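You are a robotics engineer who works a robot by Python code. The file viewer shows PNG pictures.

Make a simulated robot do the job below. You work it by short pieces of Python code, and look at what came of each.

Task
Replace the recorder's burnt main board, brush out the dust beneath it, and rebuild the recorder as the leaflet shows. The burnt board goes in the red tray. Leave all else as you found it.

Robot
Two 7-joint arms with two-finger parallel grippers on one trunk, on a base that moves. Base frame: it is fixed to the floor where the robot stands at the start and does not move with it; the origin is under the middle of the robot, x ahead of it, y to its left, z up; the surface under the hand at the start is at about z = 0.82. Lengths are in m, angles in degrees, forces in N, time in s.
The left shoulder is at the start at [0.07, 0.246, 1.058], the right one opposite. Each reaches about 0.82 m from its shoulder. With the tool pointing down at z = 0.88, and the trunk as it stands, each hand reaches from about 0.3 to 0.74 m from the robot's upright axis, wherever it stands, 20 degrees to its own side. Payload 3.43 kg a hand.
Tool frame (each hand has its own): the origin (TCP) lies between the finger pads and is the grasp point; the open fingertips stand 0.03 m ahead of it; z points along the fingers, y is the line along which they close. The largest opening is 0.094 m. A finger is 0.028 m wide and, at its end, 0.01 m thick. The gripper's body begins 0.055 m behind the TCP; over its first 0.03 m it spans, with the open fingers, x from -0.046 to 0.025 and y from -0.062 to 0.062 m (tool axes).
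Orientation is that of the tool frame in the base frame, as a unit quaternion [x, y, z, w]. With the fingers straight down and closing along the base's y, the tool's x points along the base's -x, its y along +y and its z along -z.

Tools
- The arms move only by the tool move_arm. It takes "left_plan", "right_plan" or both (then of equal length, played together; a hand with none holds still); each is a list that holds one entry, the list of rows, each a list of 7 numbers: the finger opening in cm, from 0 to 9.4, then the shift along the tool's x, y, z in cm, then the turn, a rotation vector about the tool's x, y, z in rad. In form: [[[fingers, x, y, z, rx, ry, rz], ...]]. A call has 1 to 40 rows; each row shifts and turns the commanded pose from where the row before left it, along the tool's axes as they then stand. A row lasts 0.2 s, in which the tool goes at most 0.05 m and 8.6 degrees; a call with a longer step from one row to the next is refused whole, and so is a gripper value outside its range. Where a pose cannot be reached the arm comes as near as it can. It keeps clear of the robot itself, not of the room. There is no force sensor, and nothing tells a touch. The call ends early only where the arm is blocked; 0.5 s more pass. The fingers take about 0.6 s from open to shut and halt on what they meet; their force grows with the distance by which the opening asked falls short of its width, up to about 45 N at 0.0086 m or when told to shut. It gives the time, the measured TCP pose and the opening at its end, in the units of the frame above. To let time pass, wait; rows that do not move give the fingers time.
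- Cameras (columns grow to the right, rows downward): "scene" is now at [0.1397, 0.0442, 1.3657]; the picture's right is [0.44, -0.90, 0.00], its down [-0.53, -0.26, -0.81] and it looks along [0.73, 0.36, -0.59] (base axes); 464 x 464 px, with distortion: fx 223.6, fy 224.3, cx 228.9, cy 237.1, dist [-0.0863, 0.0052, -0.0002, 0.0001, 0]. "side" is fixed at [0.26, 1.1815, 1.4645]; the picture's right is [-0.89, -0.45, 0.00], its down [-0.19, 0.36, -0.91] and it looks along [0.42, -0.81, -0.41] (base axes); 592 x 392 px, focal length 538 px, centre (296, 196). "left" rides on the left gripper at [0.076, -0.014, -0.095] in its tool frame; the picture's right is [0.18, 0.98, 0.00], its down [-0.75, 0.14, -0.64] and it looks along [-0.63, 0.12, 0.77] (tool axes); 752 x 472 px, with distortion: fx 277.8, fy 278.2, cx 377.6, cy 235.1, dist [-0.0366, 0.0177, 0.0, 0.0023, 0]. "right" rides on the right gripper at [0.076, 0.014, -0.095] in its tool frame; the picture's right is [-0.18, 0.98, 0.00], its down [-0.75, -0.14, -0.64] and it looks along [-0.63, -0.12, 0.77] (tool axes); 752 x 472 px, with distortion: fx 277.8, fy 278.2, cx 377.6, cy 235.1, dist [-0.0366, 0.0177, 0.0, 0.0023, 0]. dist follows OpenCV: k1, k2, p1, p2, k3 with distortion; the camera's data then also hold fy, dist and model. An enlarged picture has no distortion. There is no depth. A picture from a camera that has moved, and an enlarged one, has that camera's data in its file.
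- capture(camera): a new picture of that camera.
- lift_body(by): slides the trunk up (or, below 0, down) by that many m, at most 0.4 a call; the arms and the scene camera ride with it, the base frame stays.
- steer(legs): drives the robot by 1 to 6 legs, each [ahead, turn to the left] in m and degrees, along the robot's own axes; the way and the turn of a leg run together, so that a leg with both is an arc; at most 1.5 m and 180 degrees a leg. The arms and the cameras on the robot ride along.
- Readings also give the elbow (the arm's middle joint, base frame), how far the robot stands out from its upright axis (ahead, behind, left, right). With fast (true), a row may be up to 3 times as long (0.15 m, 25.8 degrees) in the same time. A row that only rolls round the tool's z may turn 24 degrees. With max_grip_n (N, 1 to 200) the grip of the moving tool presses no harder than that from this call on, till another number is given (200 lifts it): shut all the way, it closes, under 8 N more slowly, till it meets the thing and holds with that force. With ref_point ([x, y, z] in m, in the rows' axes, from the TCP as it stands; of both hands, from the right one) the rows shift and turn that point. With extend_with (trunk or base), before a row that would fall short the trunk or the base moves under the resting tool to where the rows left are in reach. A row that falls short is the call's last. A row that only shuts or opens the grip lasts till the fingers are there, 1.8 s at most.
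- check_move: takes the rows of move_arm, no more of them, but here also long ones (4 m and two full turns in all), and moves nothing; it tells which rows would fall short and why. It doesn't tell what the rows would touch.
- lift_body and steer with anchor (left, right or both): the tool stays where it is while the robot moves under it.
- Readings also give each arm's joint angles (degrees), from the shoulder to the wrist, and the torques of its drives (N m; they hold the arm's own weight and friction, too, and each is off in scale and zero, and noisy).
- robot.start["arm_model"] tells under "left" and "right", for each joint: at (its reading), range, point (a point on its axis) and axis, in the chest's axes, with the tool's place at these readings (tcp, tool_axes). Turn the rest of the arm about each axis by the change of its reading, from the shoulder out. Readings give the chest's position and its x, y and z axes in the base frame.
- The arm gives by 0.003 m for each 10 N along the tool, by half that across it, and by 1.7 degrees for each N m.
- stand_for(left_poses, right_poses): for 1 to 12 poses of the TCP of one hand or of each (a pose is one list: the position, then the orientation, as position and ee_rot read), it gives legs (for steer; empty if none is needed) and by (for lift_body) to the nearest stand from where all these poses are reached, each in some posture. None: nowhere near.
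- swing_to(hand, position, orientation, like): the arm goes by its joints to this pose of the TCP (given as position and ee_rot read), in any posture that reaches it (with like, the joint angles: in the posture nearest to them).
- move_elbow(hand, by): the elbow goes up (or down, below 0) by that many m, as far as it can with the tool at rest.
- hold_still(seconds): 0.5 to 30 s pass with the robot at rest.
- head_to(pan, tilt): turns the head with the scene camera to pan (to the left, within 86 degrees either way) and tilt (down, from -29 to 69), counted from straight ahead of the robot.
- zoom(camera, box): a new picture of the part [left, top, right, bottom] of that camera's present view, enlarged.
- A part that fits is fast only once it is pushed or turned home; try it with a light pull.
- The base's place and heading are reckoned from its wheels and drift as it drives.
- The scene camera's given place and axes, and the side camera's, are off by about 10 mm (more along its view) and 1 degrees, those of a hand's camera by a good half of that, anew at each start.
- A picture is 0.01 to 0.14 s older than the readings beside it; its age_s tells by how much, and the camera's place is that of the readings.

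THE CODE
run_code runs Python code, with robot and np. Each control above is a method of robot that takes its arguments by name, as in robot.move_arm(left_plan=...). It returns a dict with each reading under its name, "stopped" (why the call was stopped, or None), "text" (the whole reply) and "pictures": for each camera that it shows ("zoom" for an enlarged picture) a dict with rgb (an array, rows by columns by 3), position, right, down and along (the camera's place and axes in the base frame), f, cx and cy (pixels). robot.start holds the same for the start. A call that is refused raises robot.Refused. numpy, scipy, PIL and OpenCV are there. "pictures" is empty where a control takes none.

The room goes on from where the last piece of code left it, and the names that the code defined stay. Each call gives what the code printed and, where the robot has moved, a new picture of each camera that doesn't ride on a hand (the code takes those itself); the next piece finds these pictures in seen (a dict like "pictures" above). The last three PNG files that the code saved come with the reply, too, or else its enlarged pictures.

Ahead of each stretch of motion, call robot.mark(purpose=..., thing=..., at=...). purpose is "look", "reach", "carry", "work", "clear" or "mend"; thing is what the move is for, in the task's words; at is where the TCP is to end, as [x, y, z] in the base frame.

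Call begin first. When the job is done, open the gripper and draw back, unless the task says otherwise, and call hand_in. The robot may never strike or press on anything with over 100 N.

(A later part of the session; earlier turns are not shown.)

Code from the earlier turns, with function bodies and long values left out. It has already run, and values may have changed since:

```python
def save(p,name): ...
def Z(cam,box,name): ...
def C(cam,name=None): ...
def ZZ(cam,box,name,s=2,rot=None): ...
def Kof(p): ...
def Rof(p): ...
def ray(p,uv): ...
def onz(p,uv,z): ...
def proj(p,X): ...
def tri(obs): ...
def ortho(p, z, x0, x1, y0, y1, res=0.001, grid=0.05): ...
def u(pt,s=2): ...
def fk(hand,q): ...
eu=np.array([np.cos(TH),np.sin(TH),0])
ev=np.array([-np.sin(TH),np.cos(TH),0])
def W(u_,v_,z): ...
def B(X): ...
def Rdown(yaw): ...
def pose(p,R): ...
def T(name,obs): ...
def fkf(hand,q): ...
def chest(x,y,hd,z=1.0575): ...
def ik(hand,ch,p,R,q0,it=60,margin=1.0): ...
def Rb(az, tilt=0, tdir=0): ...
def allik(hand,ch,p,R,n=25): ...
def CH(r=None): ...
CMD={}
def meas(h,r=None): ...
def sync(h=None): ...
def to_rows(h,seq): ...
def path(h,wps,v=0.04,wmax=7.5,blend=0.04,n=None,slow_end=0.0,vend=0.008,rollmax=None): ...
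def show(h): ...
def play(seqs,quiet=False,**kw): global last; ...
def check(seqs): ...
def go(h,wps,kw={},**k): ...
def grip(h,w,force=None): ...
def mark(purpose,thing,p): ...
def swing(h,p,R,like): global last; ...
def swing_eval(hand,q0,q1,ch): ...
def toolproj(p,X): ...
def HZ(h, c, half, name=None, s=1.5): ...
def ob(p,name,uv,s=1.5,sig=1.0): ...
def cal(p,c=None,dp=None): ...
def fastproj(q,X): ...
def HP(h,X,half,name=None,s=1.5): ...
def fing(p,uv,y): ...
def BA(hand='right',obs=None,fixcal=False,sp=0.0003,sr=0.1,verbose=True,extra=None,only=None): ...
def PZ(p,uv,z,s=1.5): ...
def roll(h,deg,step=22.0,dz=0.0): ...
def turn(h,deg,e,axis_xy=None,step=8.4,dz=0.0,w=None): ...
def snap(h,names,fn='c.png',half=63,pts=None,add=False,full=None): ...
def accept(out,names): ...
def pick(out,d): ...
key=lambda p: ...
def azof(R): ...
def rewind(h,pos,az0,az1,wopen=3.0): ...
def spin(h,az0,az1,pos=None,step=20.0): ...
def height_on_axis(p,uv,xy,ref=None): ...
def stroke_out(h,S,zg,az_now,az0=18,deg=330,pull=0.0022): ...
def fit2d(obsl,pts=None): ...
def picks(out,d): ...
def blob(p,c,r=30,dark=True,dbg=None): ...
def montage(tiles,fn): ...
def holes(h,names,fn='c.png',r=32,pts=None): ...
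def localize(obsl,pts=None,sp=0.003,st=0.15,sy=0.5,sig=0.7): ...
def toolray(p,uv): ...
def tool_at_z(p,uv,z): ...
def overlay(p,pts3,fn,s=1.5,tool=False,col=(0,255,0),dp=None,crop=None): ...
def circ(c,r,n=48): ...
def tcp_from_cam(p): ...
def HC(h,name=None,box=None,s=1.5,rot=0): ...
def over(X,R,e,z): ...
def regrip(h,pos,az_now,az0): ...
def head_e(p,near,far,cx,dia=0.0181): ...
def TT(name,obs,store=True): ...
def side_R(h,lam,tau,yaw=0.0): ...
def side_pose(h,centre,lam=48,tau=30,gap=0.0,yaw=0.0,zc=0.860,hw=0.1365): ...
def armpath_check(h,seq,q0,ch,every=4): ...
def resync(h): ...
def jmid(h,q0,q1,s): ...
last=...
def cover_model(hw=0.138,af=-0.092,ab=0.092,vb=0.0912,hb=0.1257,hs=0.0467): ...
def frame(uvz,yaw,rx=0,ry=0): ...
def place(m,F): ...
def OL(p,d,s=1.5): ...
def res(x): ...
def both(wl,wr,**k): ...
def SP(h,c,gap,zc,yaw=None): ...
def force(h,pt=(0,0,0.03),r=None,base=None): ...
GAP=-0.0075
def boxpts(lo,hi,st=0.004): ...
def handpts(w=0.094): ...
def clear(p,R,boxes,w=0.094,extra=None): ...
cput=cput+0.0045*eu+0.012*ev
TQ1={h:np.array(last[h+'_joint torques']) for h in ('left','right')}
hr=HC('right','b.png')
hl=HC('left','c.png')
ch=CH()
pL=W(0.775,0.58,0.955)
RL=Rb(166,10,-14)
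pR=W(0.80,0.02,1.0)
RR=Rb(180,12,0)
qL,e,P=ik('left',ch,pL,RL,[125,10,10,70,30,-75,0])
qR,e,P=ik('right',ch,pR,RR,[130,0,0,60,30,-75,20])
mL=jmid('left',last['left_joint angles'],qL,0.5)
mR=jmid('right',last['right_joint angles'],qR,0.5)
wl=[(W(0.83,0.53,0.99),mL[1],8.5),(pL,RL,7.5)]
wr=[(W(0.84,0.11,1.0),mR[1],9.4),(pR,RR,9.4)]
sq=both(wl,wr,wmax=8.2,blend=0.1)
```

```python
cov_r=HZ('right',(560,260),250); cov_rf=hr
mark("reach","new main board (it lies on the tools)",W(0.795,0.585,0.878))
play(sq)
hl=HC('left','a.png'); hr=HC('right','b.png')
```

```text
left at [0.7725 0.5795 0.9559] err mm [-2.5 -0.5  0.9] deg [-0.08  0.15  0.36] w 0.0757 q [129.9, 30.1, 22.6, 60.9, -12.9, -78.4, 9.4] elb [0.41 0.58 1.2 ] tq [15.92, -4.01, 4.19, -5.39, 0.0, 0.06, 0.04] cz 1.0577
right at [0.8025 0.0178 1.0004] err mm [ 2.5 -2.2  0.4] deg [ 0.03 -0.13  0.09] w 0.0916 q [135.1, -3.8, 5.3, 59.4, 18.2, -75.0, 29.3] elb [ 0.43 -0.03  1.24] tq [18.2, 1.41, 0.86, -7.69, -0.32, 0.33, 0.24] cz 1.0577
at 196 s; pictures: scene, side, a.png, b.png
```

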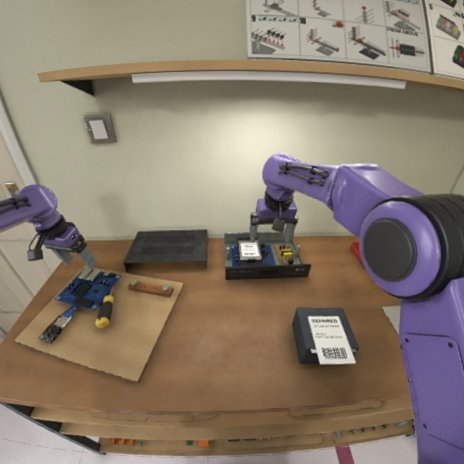

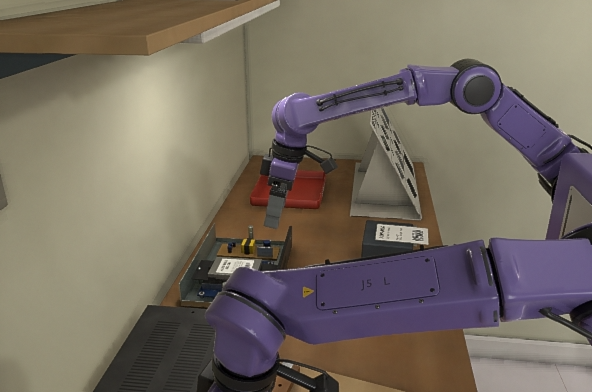

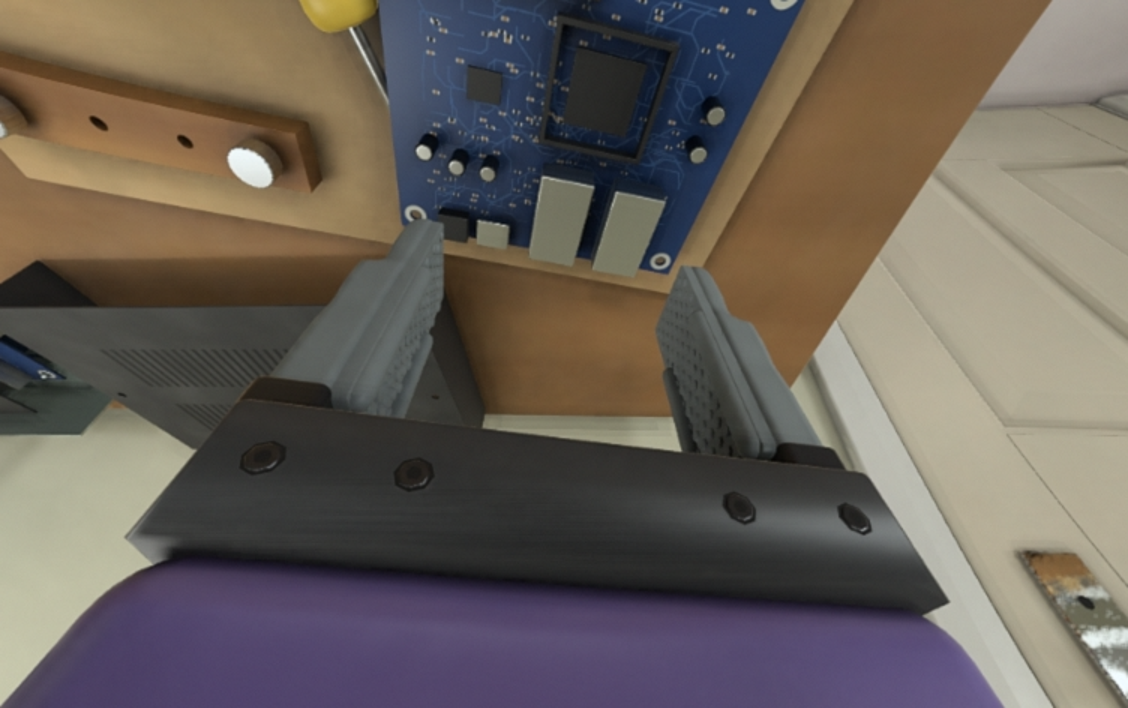

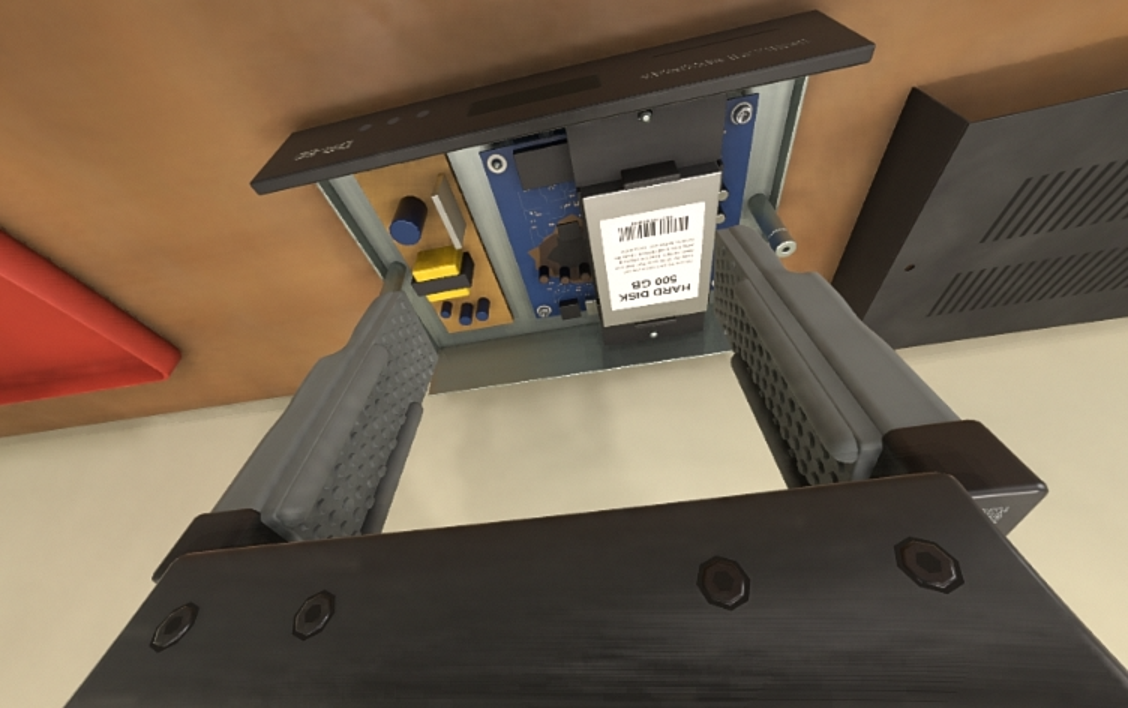

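```python
nb1=HZ('left',(590,145),160,'a.png')
in1=HZ('right',(655,215),140,'b.png'); in2=HZ('right',(480,240),140,'c.png')
```

```text
at 196 s; pictures: a.png, b.png, c.png
```

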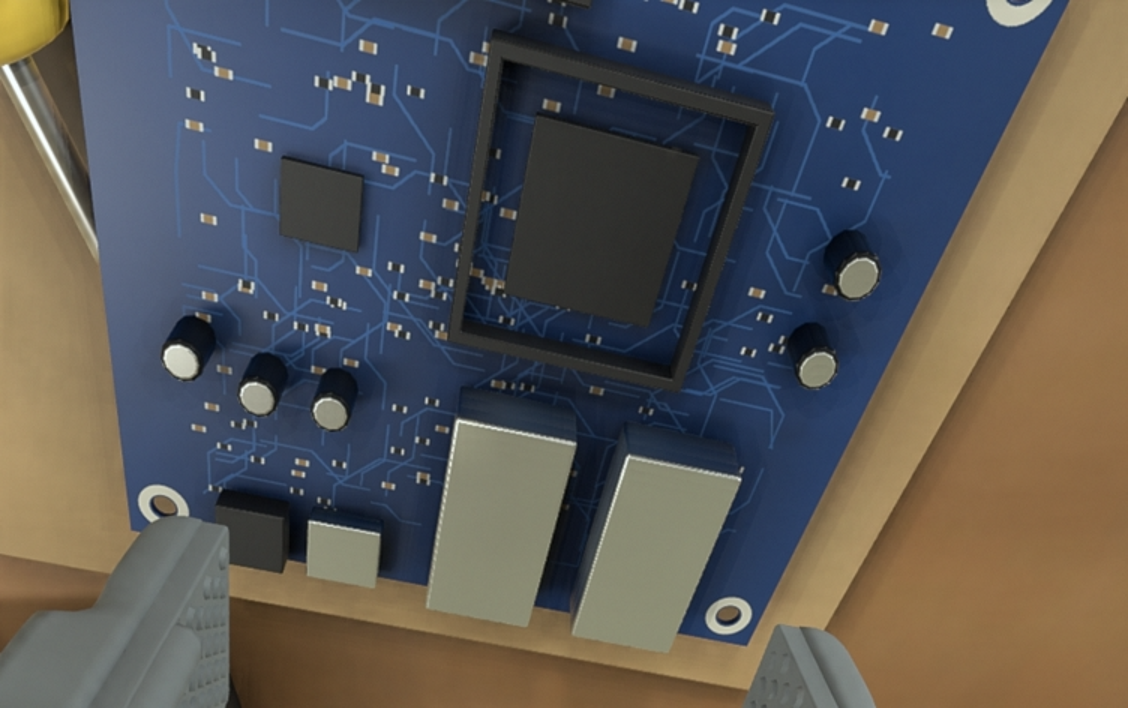

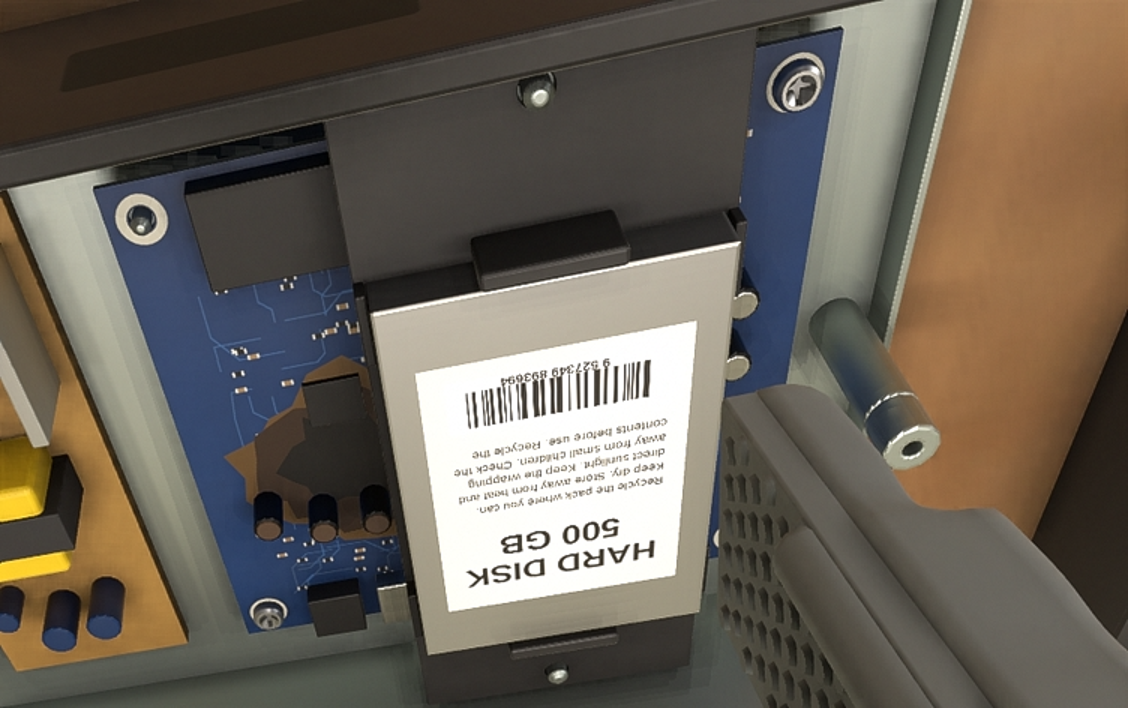

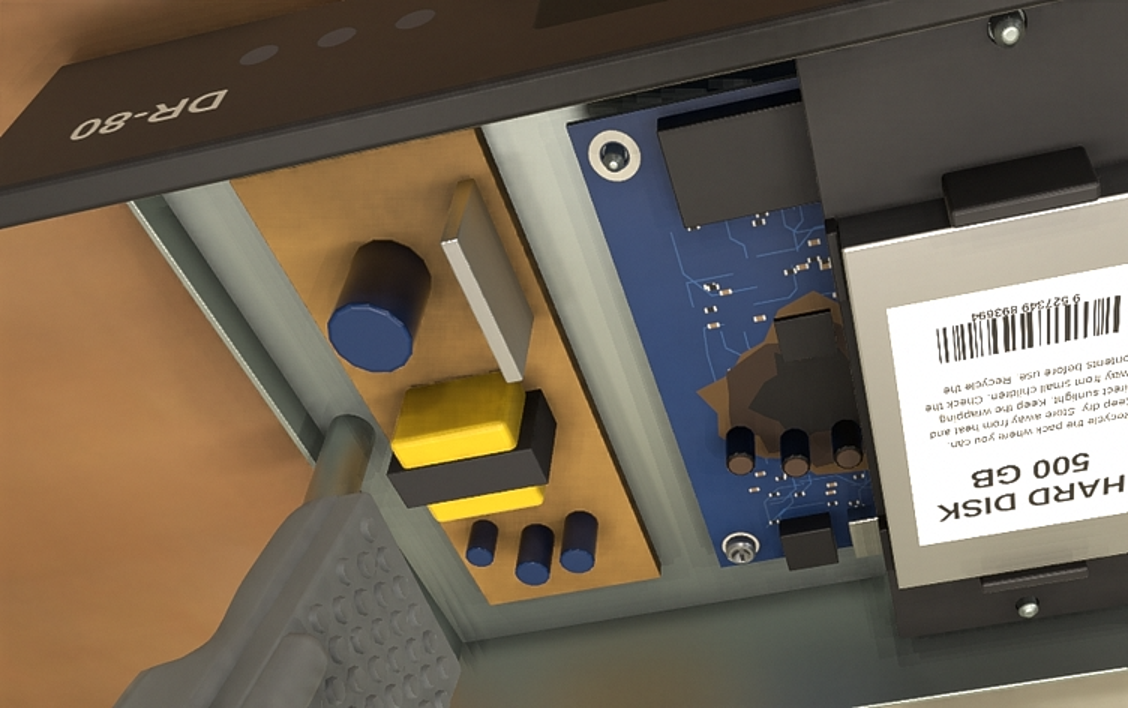

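```python
hb=PZ(nb1,[(163,505),(728,616)],0.844); print(hb,np.linalg.norm(hb[0]-hb[1]))
cans=PZ(nb1,[(457,419),(576,443),(528,626),(428,607),(628,453),(741,477),(670,651),(572,636)],0.8558); print(cans)
print('base',PZ(nb1,[(463,390),(573,410),(627,426)],0.844))
yawb=np.degrees(np.arctan2(-(hb[1]-hb[0])[0],(hb[1]-hb[0])[1])); print(yawb)
def toloc(P,o,yaw):
    c,s=np.cos(np.radians(yaw)),np.sin(np.radians(yaw)); d=np.atleast_2d(P)[:,:2]-np.array(o)[:2]; return np.c_[d@[c,s],d@[-s,c]]
ob_=hb.mean(0)-0.06*np.array([np.cos(np.radians(yawb)),np.sin(np.radians(yawb)),0])
print('centre',ob_); print(toloc(cans,ob_,yawb)*1000)
print('socket',toloc(PZ(nb1,[(492,40),(774,112),(679,388),(449,340)],0.849),ob_,yawb)*1000)
print('usb',toloc(PZ(nb1,[(308,520),(382,531),(376,587),(306,577)],0.850),ob_,yawb)*1000)
print('corner',toloc(PZ(nb1,[(748,645),(130,530)],0.844),ob_,yawb)*1000)
print('caps',toloc(PZ(nb1,[(181,361),(257,399),(331,414),(857,279),(816,370)],0.8543),ob_,yawb)*1000)
print('H2,H3',PZ(hl,[(98,123),(185,141)],0.8428),'thumb',PZ(hl,(250,167),0.855))
```

```text
[[0.7985 0.4962 0.844 ]
 [0.8325 0.6258 0.844 ]] 0.13395144509640075
[[0.7751 0.5659 0.8558]
 [0.7808 0.5889 0.8558]
 [0.8252 0.5776 0.8558]
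 [0.8192 0.5549 0.8558]
 [0.7832 0.5991 0.8558]
 [0.7891 0.622  0.8558]
 [0.8333 0.611  0.8558]
 [0.8283 0.5878 0.8558]]
base [[0.775  0.5662 0.844 ]
 [0.7799 0.5883 0.844 ]
 [0.7837 0.5995 0.844 ]]
-14.691690424373872
centre [0.7575 0.5762 0.844 ]
[[19.6927 -5.5719]
 [19.333  18.1155]
 [65.105  18.5059]
 [65.0891 -5.004 ]
 [19.0743 28.6696]
 [18.963  52.2663]
 [64.5598 52.8773]
 [65.5781 29.1847]]
socket [[-37.1232  -9.7916]
 [-37.6882  35.817 ]
 [  7.494   35.7587]
 [  8.3067  -9.4383]]
usb [[ 52.4415 -33.8783]
 [ 51.5149 -17.6758]
 [ 66.6575 -17.5578]
 [ 67.5896 -33.7069]]
corner [[ 67.2467  75.095 ]
 [ 68.3726 -74.9616]]
caps [[ 20.8094 -58.2088]
 [ 25.0631 -44.0861]
 [ 24.9002 -29.8201]
 [-19.4546  58.1457]
 [ -3.4865  58.0918]]
H2,H3 [[0.7486 0.3637 0.8428]
 [0.7573 0.3979 0.8428]] thumb [0.7651 0.4319 0.855 ]
at 196 s; pictures: none, as the robot has not moved
```

```python
Fb=frame(ob_,yawb); gb=np.array([0.036,0.0236,0.0042])
RL=Rb(180+yawb,10,yawb); tip=Fb[0]+Fb[1]@gb; pg=tip-0.03*RL[:,2]
resync('left')
mark("reach","new main board (it lies on the tools)",pg)
go('left',[(pg+[0,0,0.03],RL,6.8),(pg,RL,6.8)],v=0.03,slow_end=0.012,vend=0.007,blend=0.015)
nb2=HZ('left',(560,270),160,'a.png')
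```

```text
left at [0.794  0.5928 0.8787] err mm [0.7 1.5 1. ] deg [-0.25 -0.27  0.13] w 0.0676 q [117.2, 29.8, 25.7, 52.9, -15.1, -72.3, 2.9] elb [0.44 0.58 1.15] tq [16.9, -2.57, 3.69, -5.73, -0.01, 0.23, 0.04] cz 1.0579
at 198 s; pictures: scene, side, a.png
```

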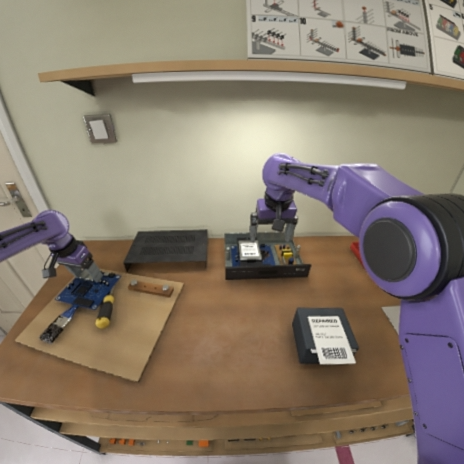

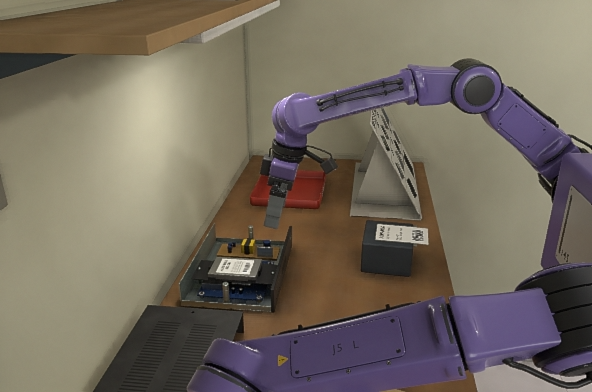

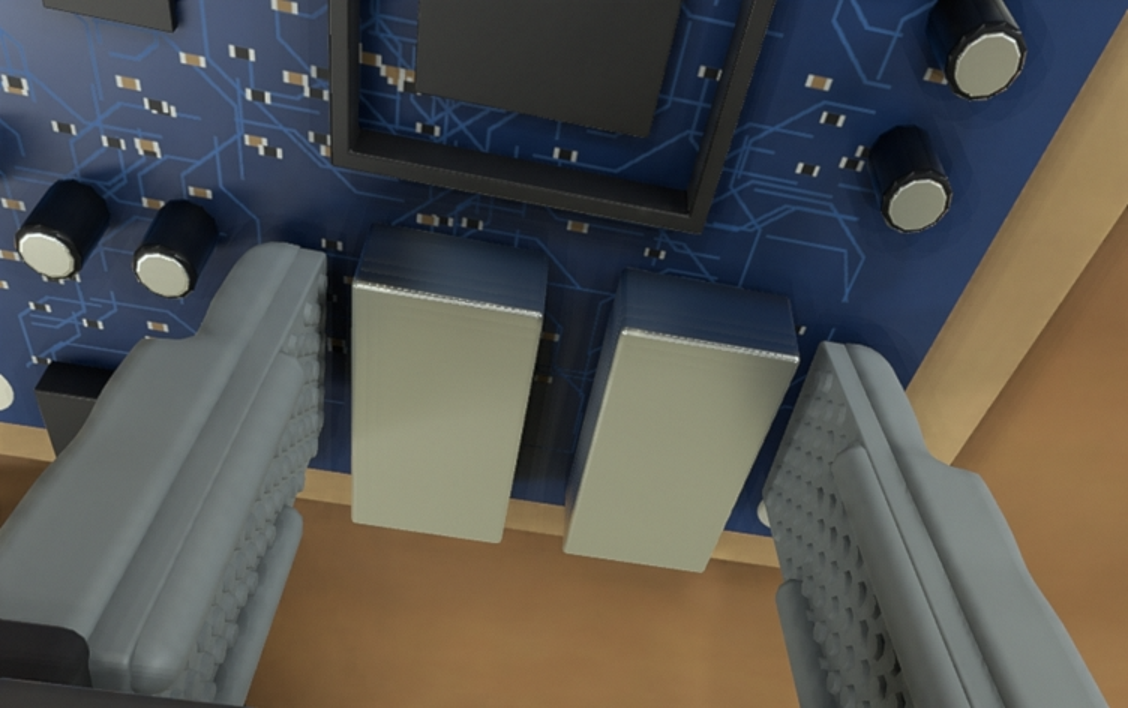

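```python
for a,b in (((457,419),(353,281)),((741,477),(799,358)),((670,651),(705,572)),((463,390),(374,226))):
    TT('c',[(cal(nb1),a),(cal(nb2),b)],False)
print(B(nb2['tcp'][0]+0.03*nb2['tcp'][1][:,2]))
p,R=CMD['left']; p=p+[0,0,-0.0008]-0.0008*ev
play({'left':[(p,R,6.2),(p,R,0.0)]},max_grip_n=25)
mark("carry","new main board (off the tools)",W(0.715,0.195,0.858))
go('left',[(p+[0,0,0.03],R,0)],v=0.012)
nb3=HC('left','a.png')
zz=ZZ('scene',[10,225,150,365],'b.png',s=2)
```

```text
c [0.7751 0.5666 0.8576] [1. 1.]
c [0.783  0.6205 0.8665] [0.6 0.6]
c [0.8274 0.6107 0.8633] [0.7 0.7]
c [0.7759 0.5667 0.8441] [0.9 0.9]
[0.8012 0.5907 0.8484]
left at [0.7943 0.5906 0.8775] err mm [1.1 0.1 0.6] deg [ 0.26 -0.2   0.06] w 0.0574 q [117.3, 29.5, 25.4, 53.3, -15.6, -71.7, 3.2] elb [0.44 0.57 1.15] tq [17.06, -3.43, 3.79, -5.1, 0.13, 0.12, 0.09] cz 1.0579
left at [0.7941 0.5919 0.9086] err mm [0.8 1.4 1.7] deg [ 0.26 -0.2   0.06] w 0.0574 q [120.3, 29.3, 25.1, 52.9, -13.9, -75.7, 4.4] elb [0.43 0.57 1.16] tq [17.37, -3.91, 4.24, -5.83, 0.19, 0.08, -0.02] cz 1.0579
at 200 s; pictures: scene, side, a.png, b.png
```

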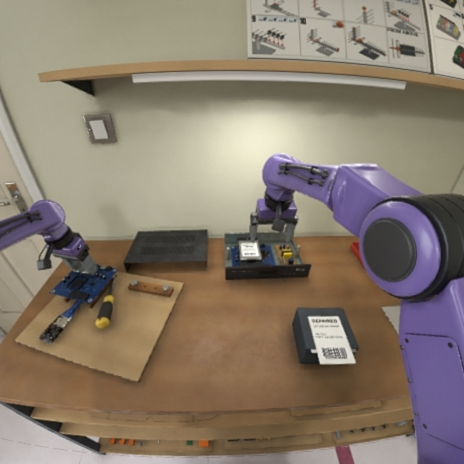

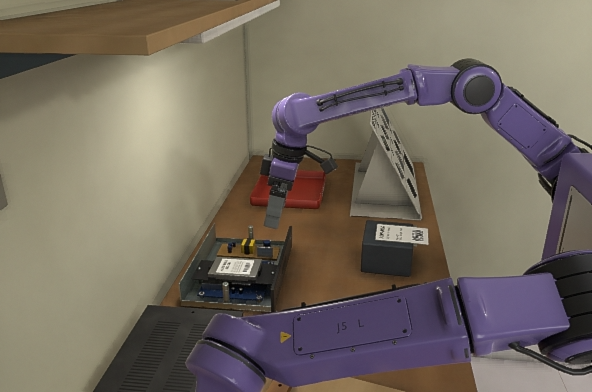

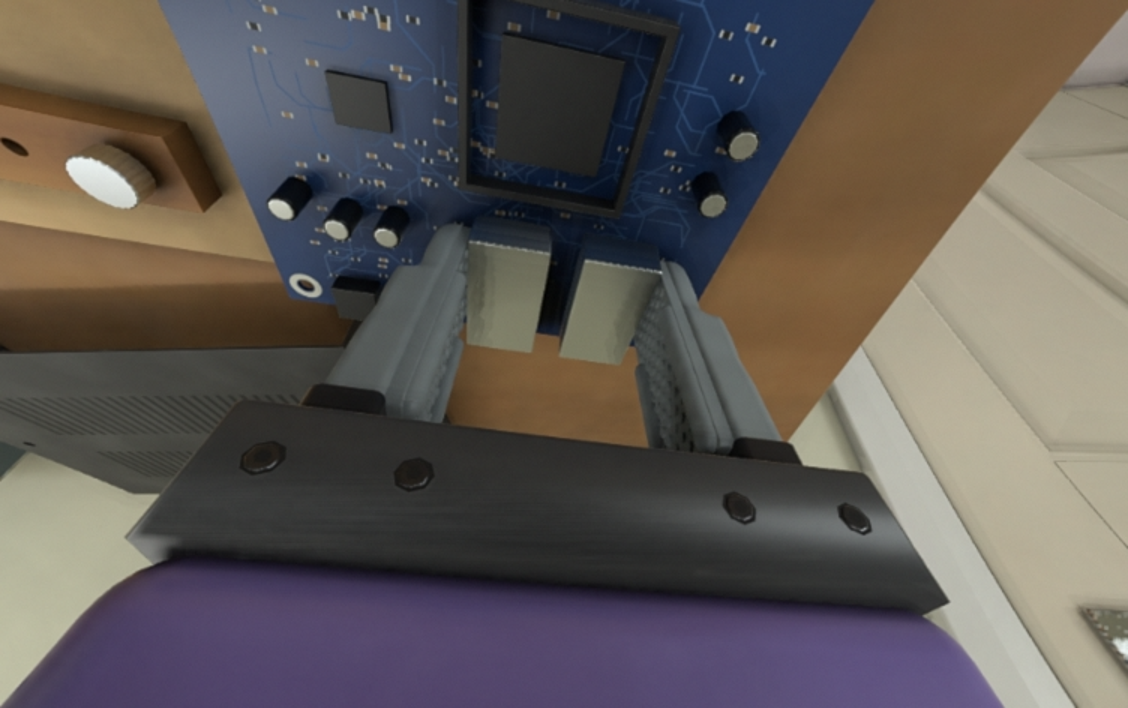

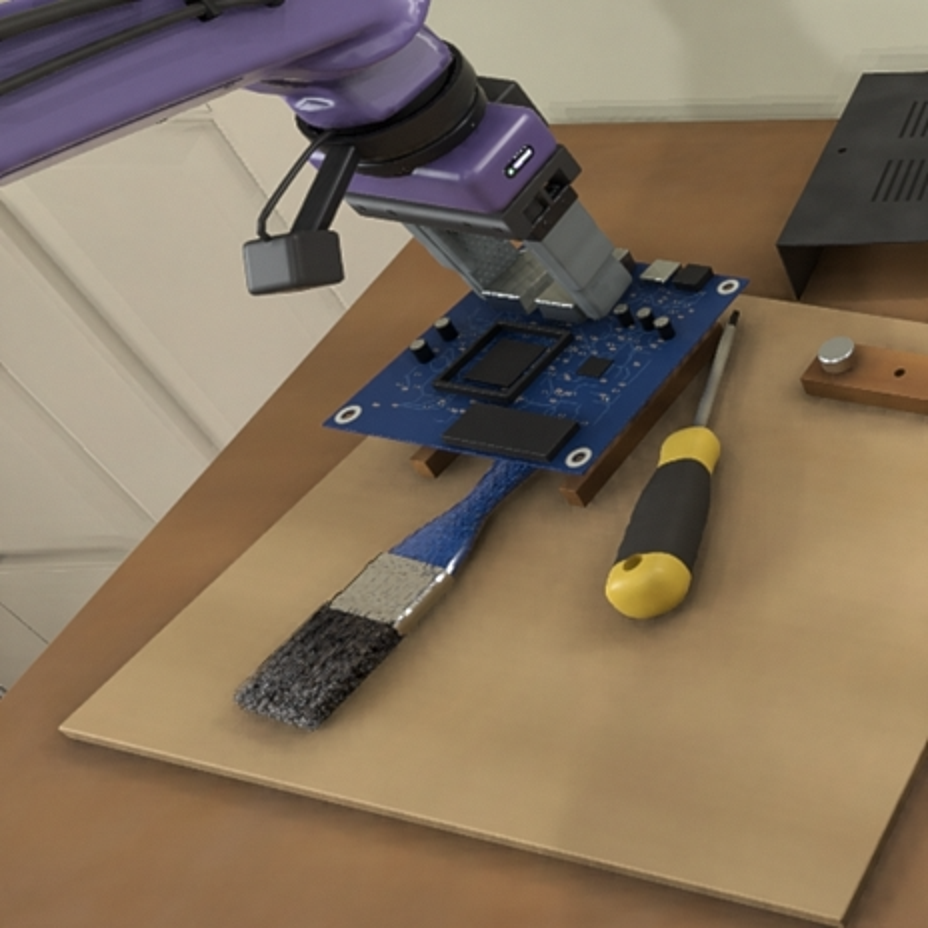

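```python
p,R=CMD['left']; RL2=Rb(180,10,0); pb=W(0.712,0.196,0.8555)
sq=path('left',[(p+[0,0,0.008]-0.02*eu-0.06*ev,R,0),(pb+[0,0,0.05],RL2,0),(pb+[0,0,0.004],RL2,0)],v=0.035,slow_end=0.008,vend=0.006,blend=0.03)
print(check({'left':sq})); play({'left':sq})
TQ1['left']=np.array(last['left_joint torques'])
p1=HC('left')
play({'left':[(pb+[0,0,z],RL2,0) for z in (0.0025,0.001,0)]}); print(force('left',base=TQ1['left']))
p2=HC('left','a.png'); print(B(p1['tcp'][0]),B(p2['tcp'][0]))
ZZ('side',[240,270,360,370],'b.png',s=1.6);
```

```text
every row is in reach
left at [0.7108 0.1969 0.8606] err mm [-1.2  0.9  1.1] deg [-0.06 -0.24 -0.3 ] w 0.0574 q [128.1, -12.9, 28.5, 73.5, -10.7, -56.3, 56.2] elb [0.44 0.37 1.21] tq [15.7, 4.94, 1.7, -5.69, -0.11, 0.22, 0.02] cz 1.0581
left at [0.7111 0.1972 0.8561] err mm [-0.9  1.2  0.6] deg [-0.17 -0.22 -0.31] w 0.0574 q [127.8, -13.1, 28.2, 73.7, -11.0, -55.6, 56.1] elb [0.44 0.37 1.21] tq [15.42, 3.95, 1.54, -6.14, -0.11, 0.21, 0.02] cz 1.0581
[ 0.2 -0.1 -0.2]
[0.7123 0.1955 0.8595] [0.711  0.1972 0.8547]
at 205 s; pictures: scene, side, a.png, b.png
```

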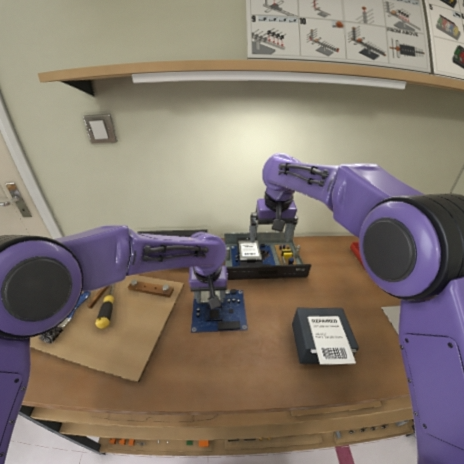

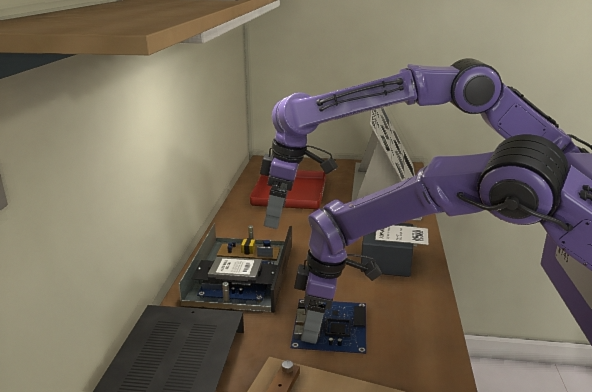

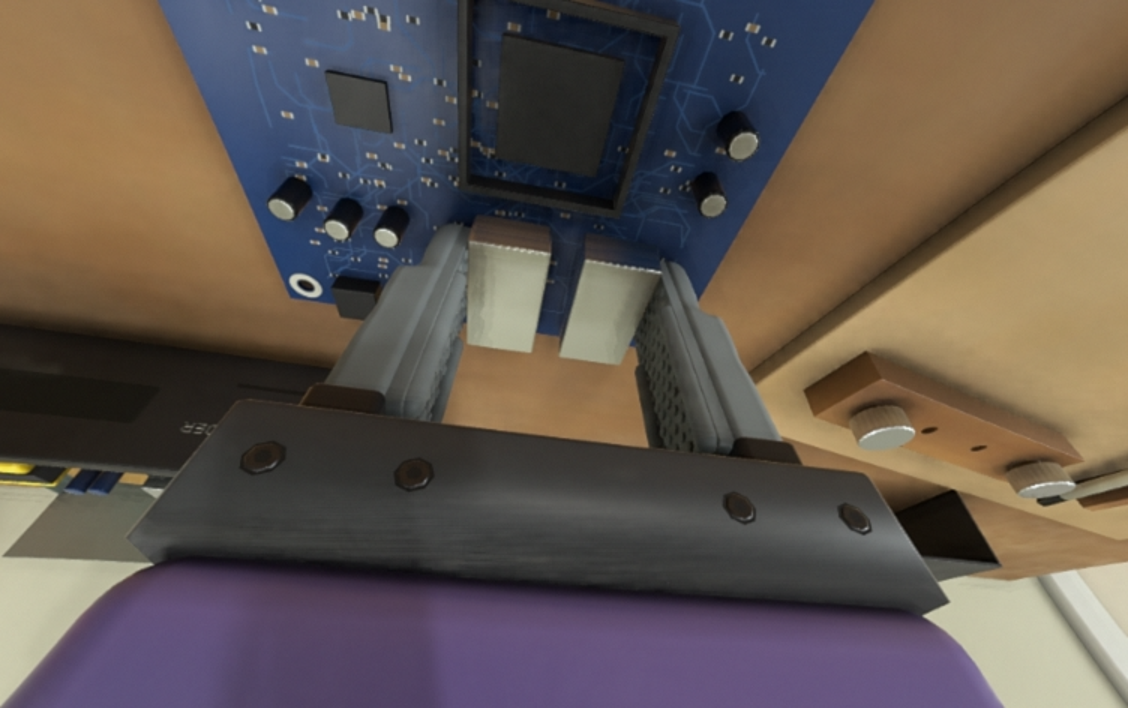

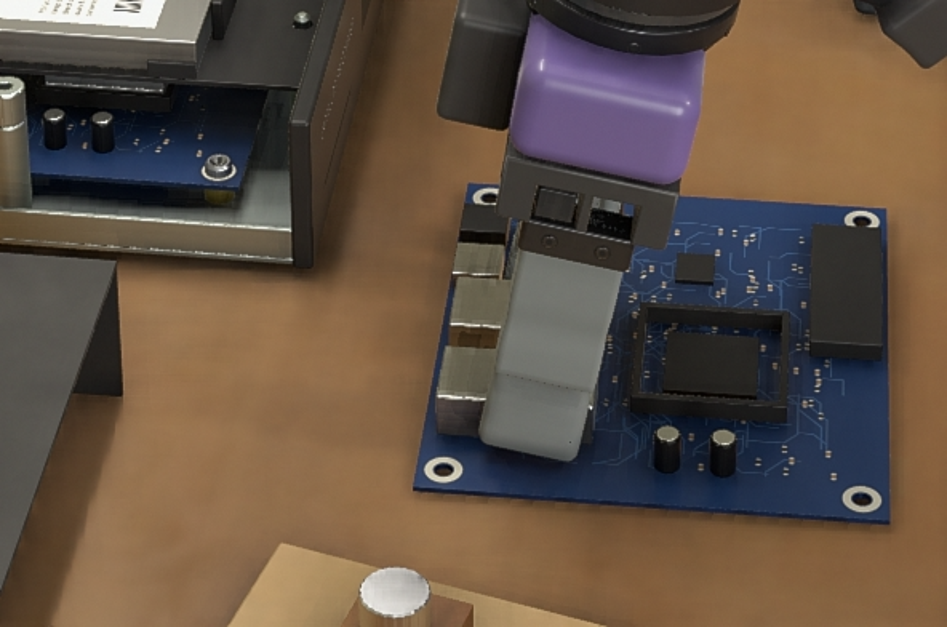

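```python
play({'left':[(pb+[0,0,z],RL2,0) for z in (-0.001,-0.002)]}); print(force('left',base=TQ1['left']))
p3=HC('left'); print(B(p3['tcp'][0]))
mark("clear","new main board",pb+[0,0,0.04])
grip('left',6.7)
p,R=CMD['left']
mark("reach","screwdriver",W(0.703,0.491,0.86))
sq=path('left',[(p+[0,0,0.06],Rb(176,8,0),6.7),(W(0.705,0.36,0.95),Rb(95),5.5),(W(0.705,0.485,0.935),Rb(9),5.0)],wmax=8.3,blend=0.03)
armpath_check('left',sq,last['left_joint angles'],CH(),6); print(check({'left':sq}))
play({'left':sq})
sd1=HC('left','a.png')
```

```text
left at [0.7102 0.1968 0.854 ] err mm [-1.8  0.8  0.5] deg [ 0.18 -0.17 -0.17] w 0.0574 q [127.7, -13.2, 28.0, 73.6, -11.0, -55.6, 56.2] elb [0.44 0.37 1.21] tq [13.94, 4.27, 1.85, -5.46, -0.05, 0.34, 0.01] cz 1.0581
[ 0.8 -0.8 -3. ]
[0.7114 0.1978 0.8545]
left at [0.7105 0.1975 0.8537] err mm [-1.5  1.5  0.2] deg [ 0.29 -0.19 -0.16] w 0.0674 q [127.5, -13.4, 28.0, 73.5, -11.0, -55.6, 56.2] elb [0.44 0.36 1.21] tq [13.95, 4.18, 1.91, -4.85, 0.0, 0.16, -0.02] cz 1.0581
0 [0.712 0.196 0.862] [128. -13.  29.  72. -10. -58.  56.] 0.0 [0.44 0.36 1.21]
6 [0.709 0.261 0.928] [131.   4.  37.  77. -15. -72.  22.] 0.0 [0.43 0.45 1.23]
12 [0.705 0.359 0.949] [129.  22.  45.  80. -23. -87. -24.] 0.0 [0.43 0.53 1.21]
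18 [0.705 0.432 0.941] [123.  36.  53.  82. -33. -95. -72.] 0.0 [0.41 0.59 1.18]
24 [0.705 0.485 0.935] [ 118.   44.   60.   81.  -38. -101. -110.] 0.0 [0.4  0.63 1.15]
every row is in reach
left at [0.7069 0.4856 0.9344] err mm [ 1.9  0.6 -0.6] deg [-0.01 -0.11  0.02] w 0.0505 q [117.9, 44.3, 60.0, 81.5, -38.0, -100.8, -110.0] elb [0.4  0.63 1.15] tq [15.46, -2.72, 7.32, -2.36, 0.11, -0.01, 0.04] cz 1.0584
at 213 s; pictures: scene, side, a.png
```

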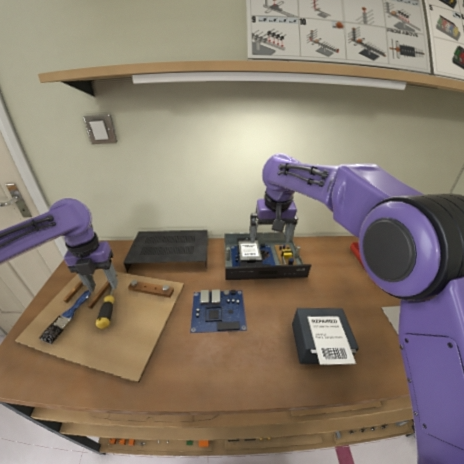

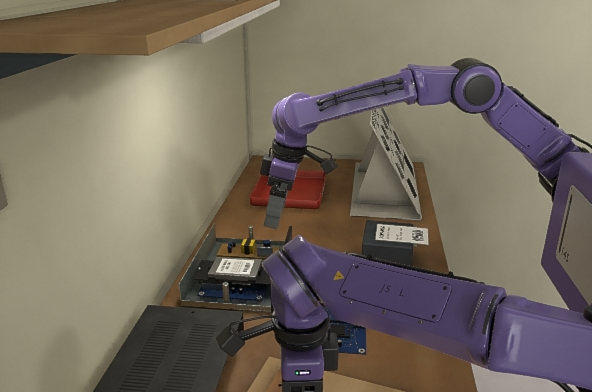

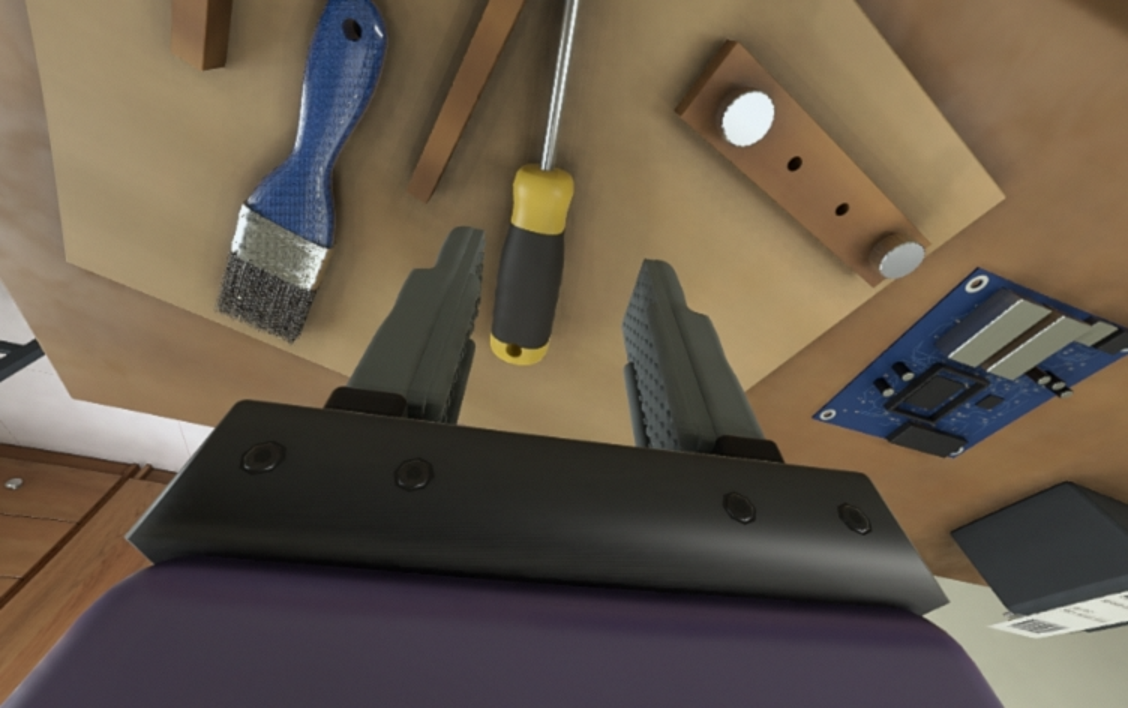

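```python
sd2=HZ('left',(540,190),200,'a.png'); br1=HZ('left',(310,180),200,'b.png')
zz=ZZ('scene',[30,255,150,375],'c.png',s=2)
```

```text
at 213 s; pictures: a.png, b.png, c.png
```

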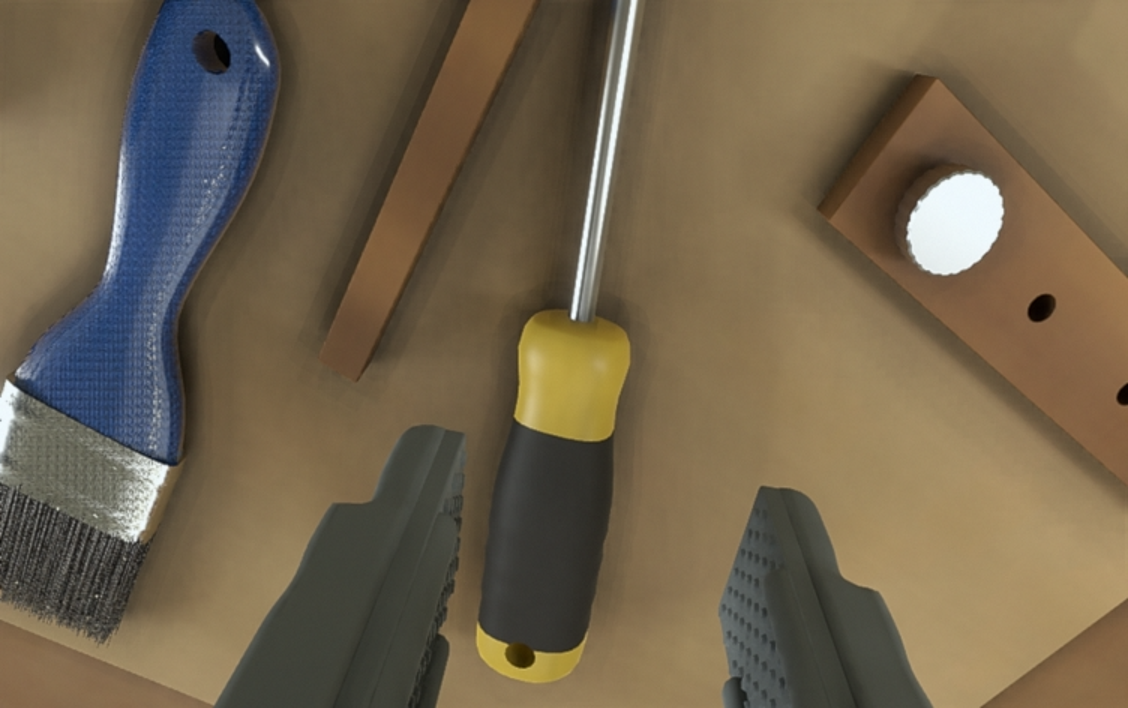

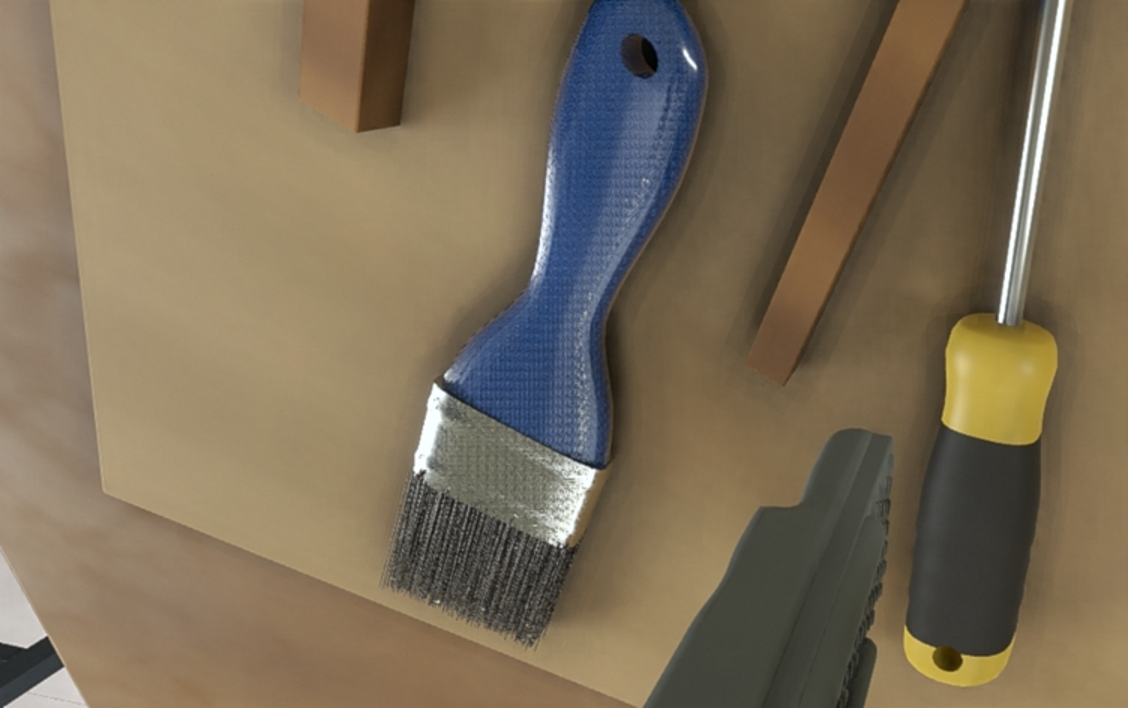

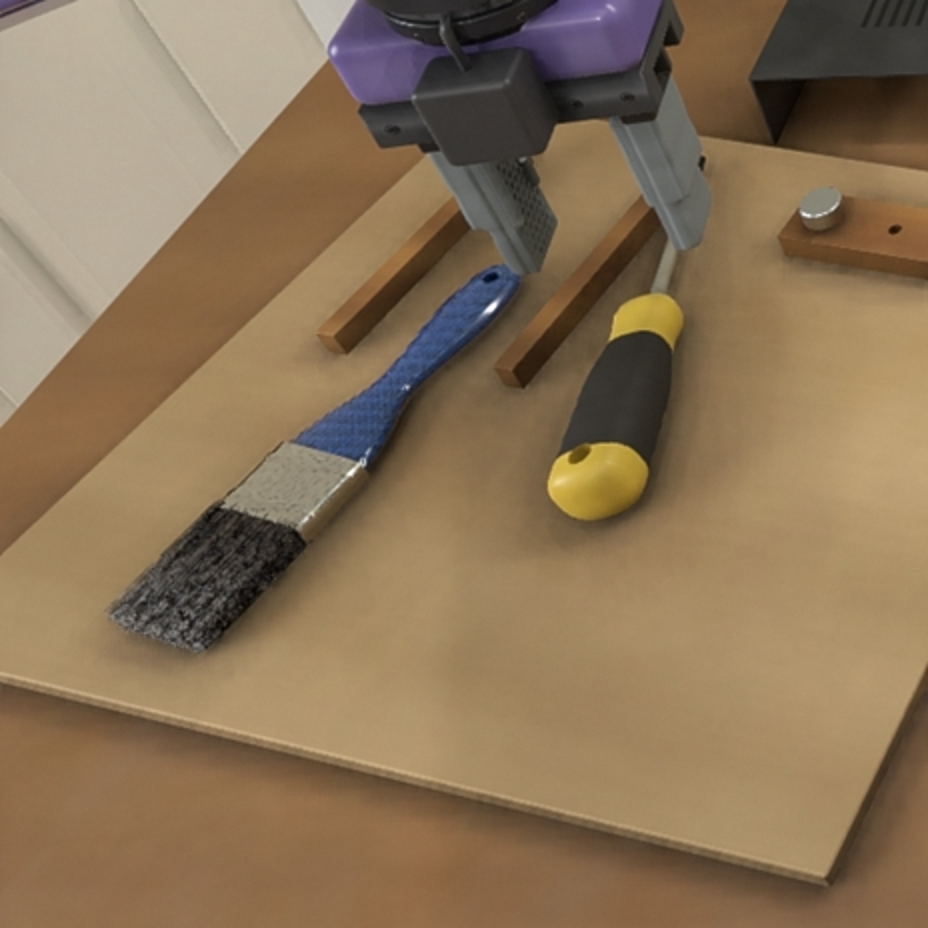

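```python
za_=0.841
print('root,shaft',PZ(sd2,[(583,321),(627,0)],0.8405))
for a,b in (((519,355),(630,365)),((515,418),(613,432)),((497,490),(611,505)),((485,560),(602,575)),((477,628),(586,643))):
    P=PZ(sd2,[a,b],za_); print(P.mean(0),np.linalg.norm(P[0]-P[1]).round(4))
print('end',PZ(sd2,(530,683),0.846))
print('rail',PZ(sd2,[(320,355),(355,379),(530,0)],0.842))
print('H2 H3',PZ(sd1,[(842,209),(795,163)],0.8428))
print('brush',PZ(br1,[(639,55),(565,310),(443,380),(603,468),(420,470),(575,547),(383,585),(530,645),(560,100),(707,80)],0.840))
print('rail2',PZ(br1,[(301,95),(357,131)],0.842))
print('mat FL',PZ(br1,(104,491),0.828))
```

```text
root,shaft [[0.7209 0.4977 0.8405]
 [0.7781 0.508  0.8405]]
[0.7118 0.4968 0.841 ] 0.0269
[0.6954 0.4943 0.841 ] 0.0252
[0.6748 0.4907 0.841 ] 0.0312
[0.6521 0.4869 0.841 ] 0.0342
[0.6266 0.4833 0.841 ] 0.0342
end [0.6117 0.4793 0.846 ]
rail [[0.6925 0.5546 0.842 ]
 [0.6895 0.5459 0.842 ]
 [0.7719 0.5249 0.842 ]]
H2 H3 [[0.7517 0.3661 0.8428]
 [0.7606 0.3998 0.8428]]
brush [[0.7435 0.581  0.84  ]
 [0.6885 0.5962 0.84  ]
 [0.6608 0.625  0.84  ]
 [0.6494 0.5881 0.84  ]
 [0.6322 0.6338 0.84  ]
 [0.6208 0.5958 0.84  ]
 [0.5874 0.6496 0.84  ]
 [0.5775 0.6101 0.84  ]
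 [0.7307 0.5957 0.84  ]
 [0.744  0.5684 0.84  ]]
rail2 [[0.7147 0.6426 0.842 ]
 [0.7118 0.6335 0.842 ]]
mat FL [0.585  0.7282 0.828 ]
at 213 s; pictures: none, as the robot has not moved
```

```python
resync('left')
SD_HOME=(W(0.704,0.4953,0.863),Rb(9.3)); pg,RL=SD_HOME
mark("reach","screwdriver",pg)
sq=path('left',[(pg+[0,0,0.03],RL,4.2),(pg,RL,4.2)],v=0.03,slow_end=0.01,vend=0.008,blend=0.015)+[(pg,RL,0.0)]
play({'left':sq},max_grip_n=35)
sd3=HC('left','a.png'); print(B(sd3['tcp'][0]))
mark("carry","screwdriver",pg+[0,0,0.12])
go('left',[(pg+[0,0,0.06],RL,0)],v=0.025)
sd4=HC('left','b.png')
zz=ZZ('scene',[30,235,150,355],'c.png',s=2)
```

```text
left at [0.7022 0.4951 0.8642] err mm [-1.8 -0.2  1.2] deg [-0.11  0.01 -0.28] w 0.028 q [111.9, 46.1, 57.6, 83.6, -45.8, -90.7, -114.1] elb [0.4  0.64 1.13] tq [15.11, -2.68, 7.53, -2.38, 0.02, 0.03, -0.02] cz 1.0584
[0.7036 0.4961 0.8633]
left at [0.702  0.495  0.9235] err mm [-2.  -0.3  0.5] deg [-0.1   0.13 -0.28] w 0.0276 q [117.8, 45.7, 58.8, 82.4, -39.0, -99.3, -111.5] elb [0.4  0.63 1.15] tq [15.65, -3.23, 7.77, -2.71, 0.1, -0.01, 0.05] cz 1.0578
at 217 s; pictures: scene, side, a.png, b.png, c.png
```

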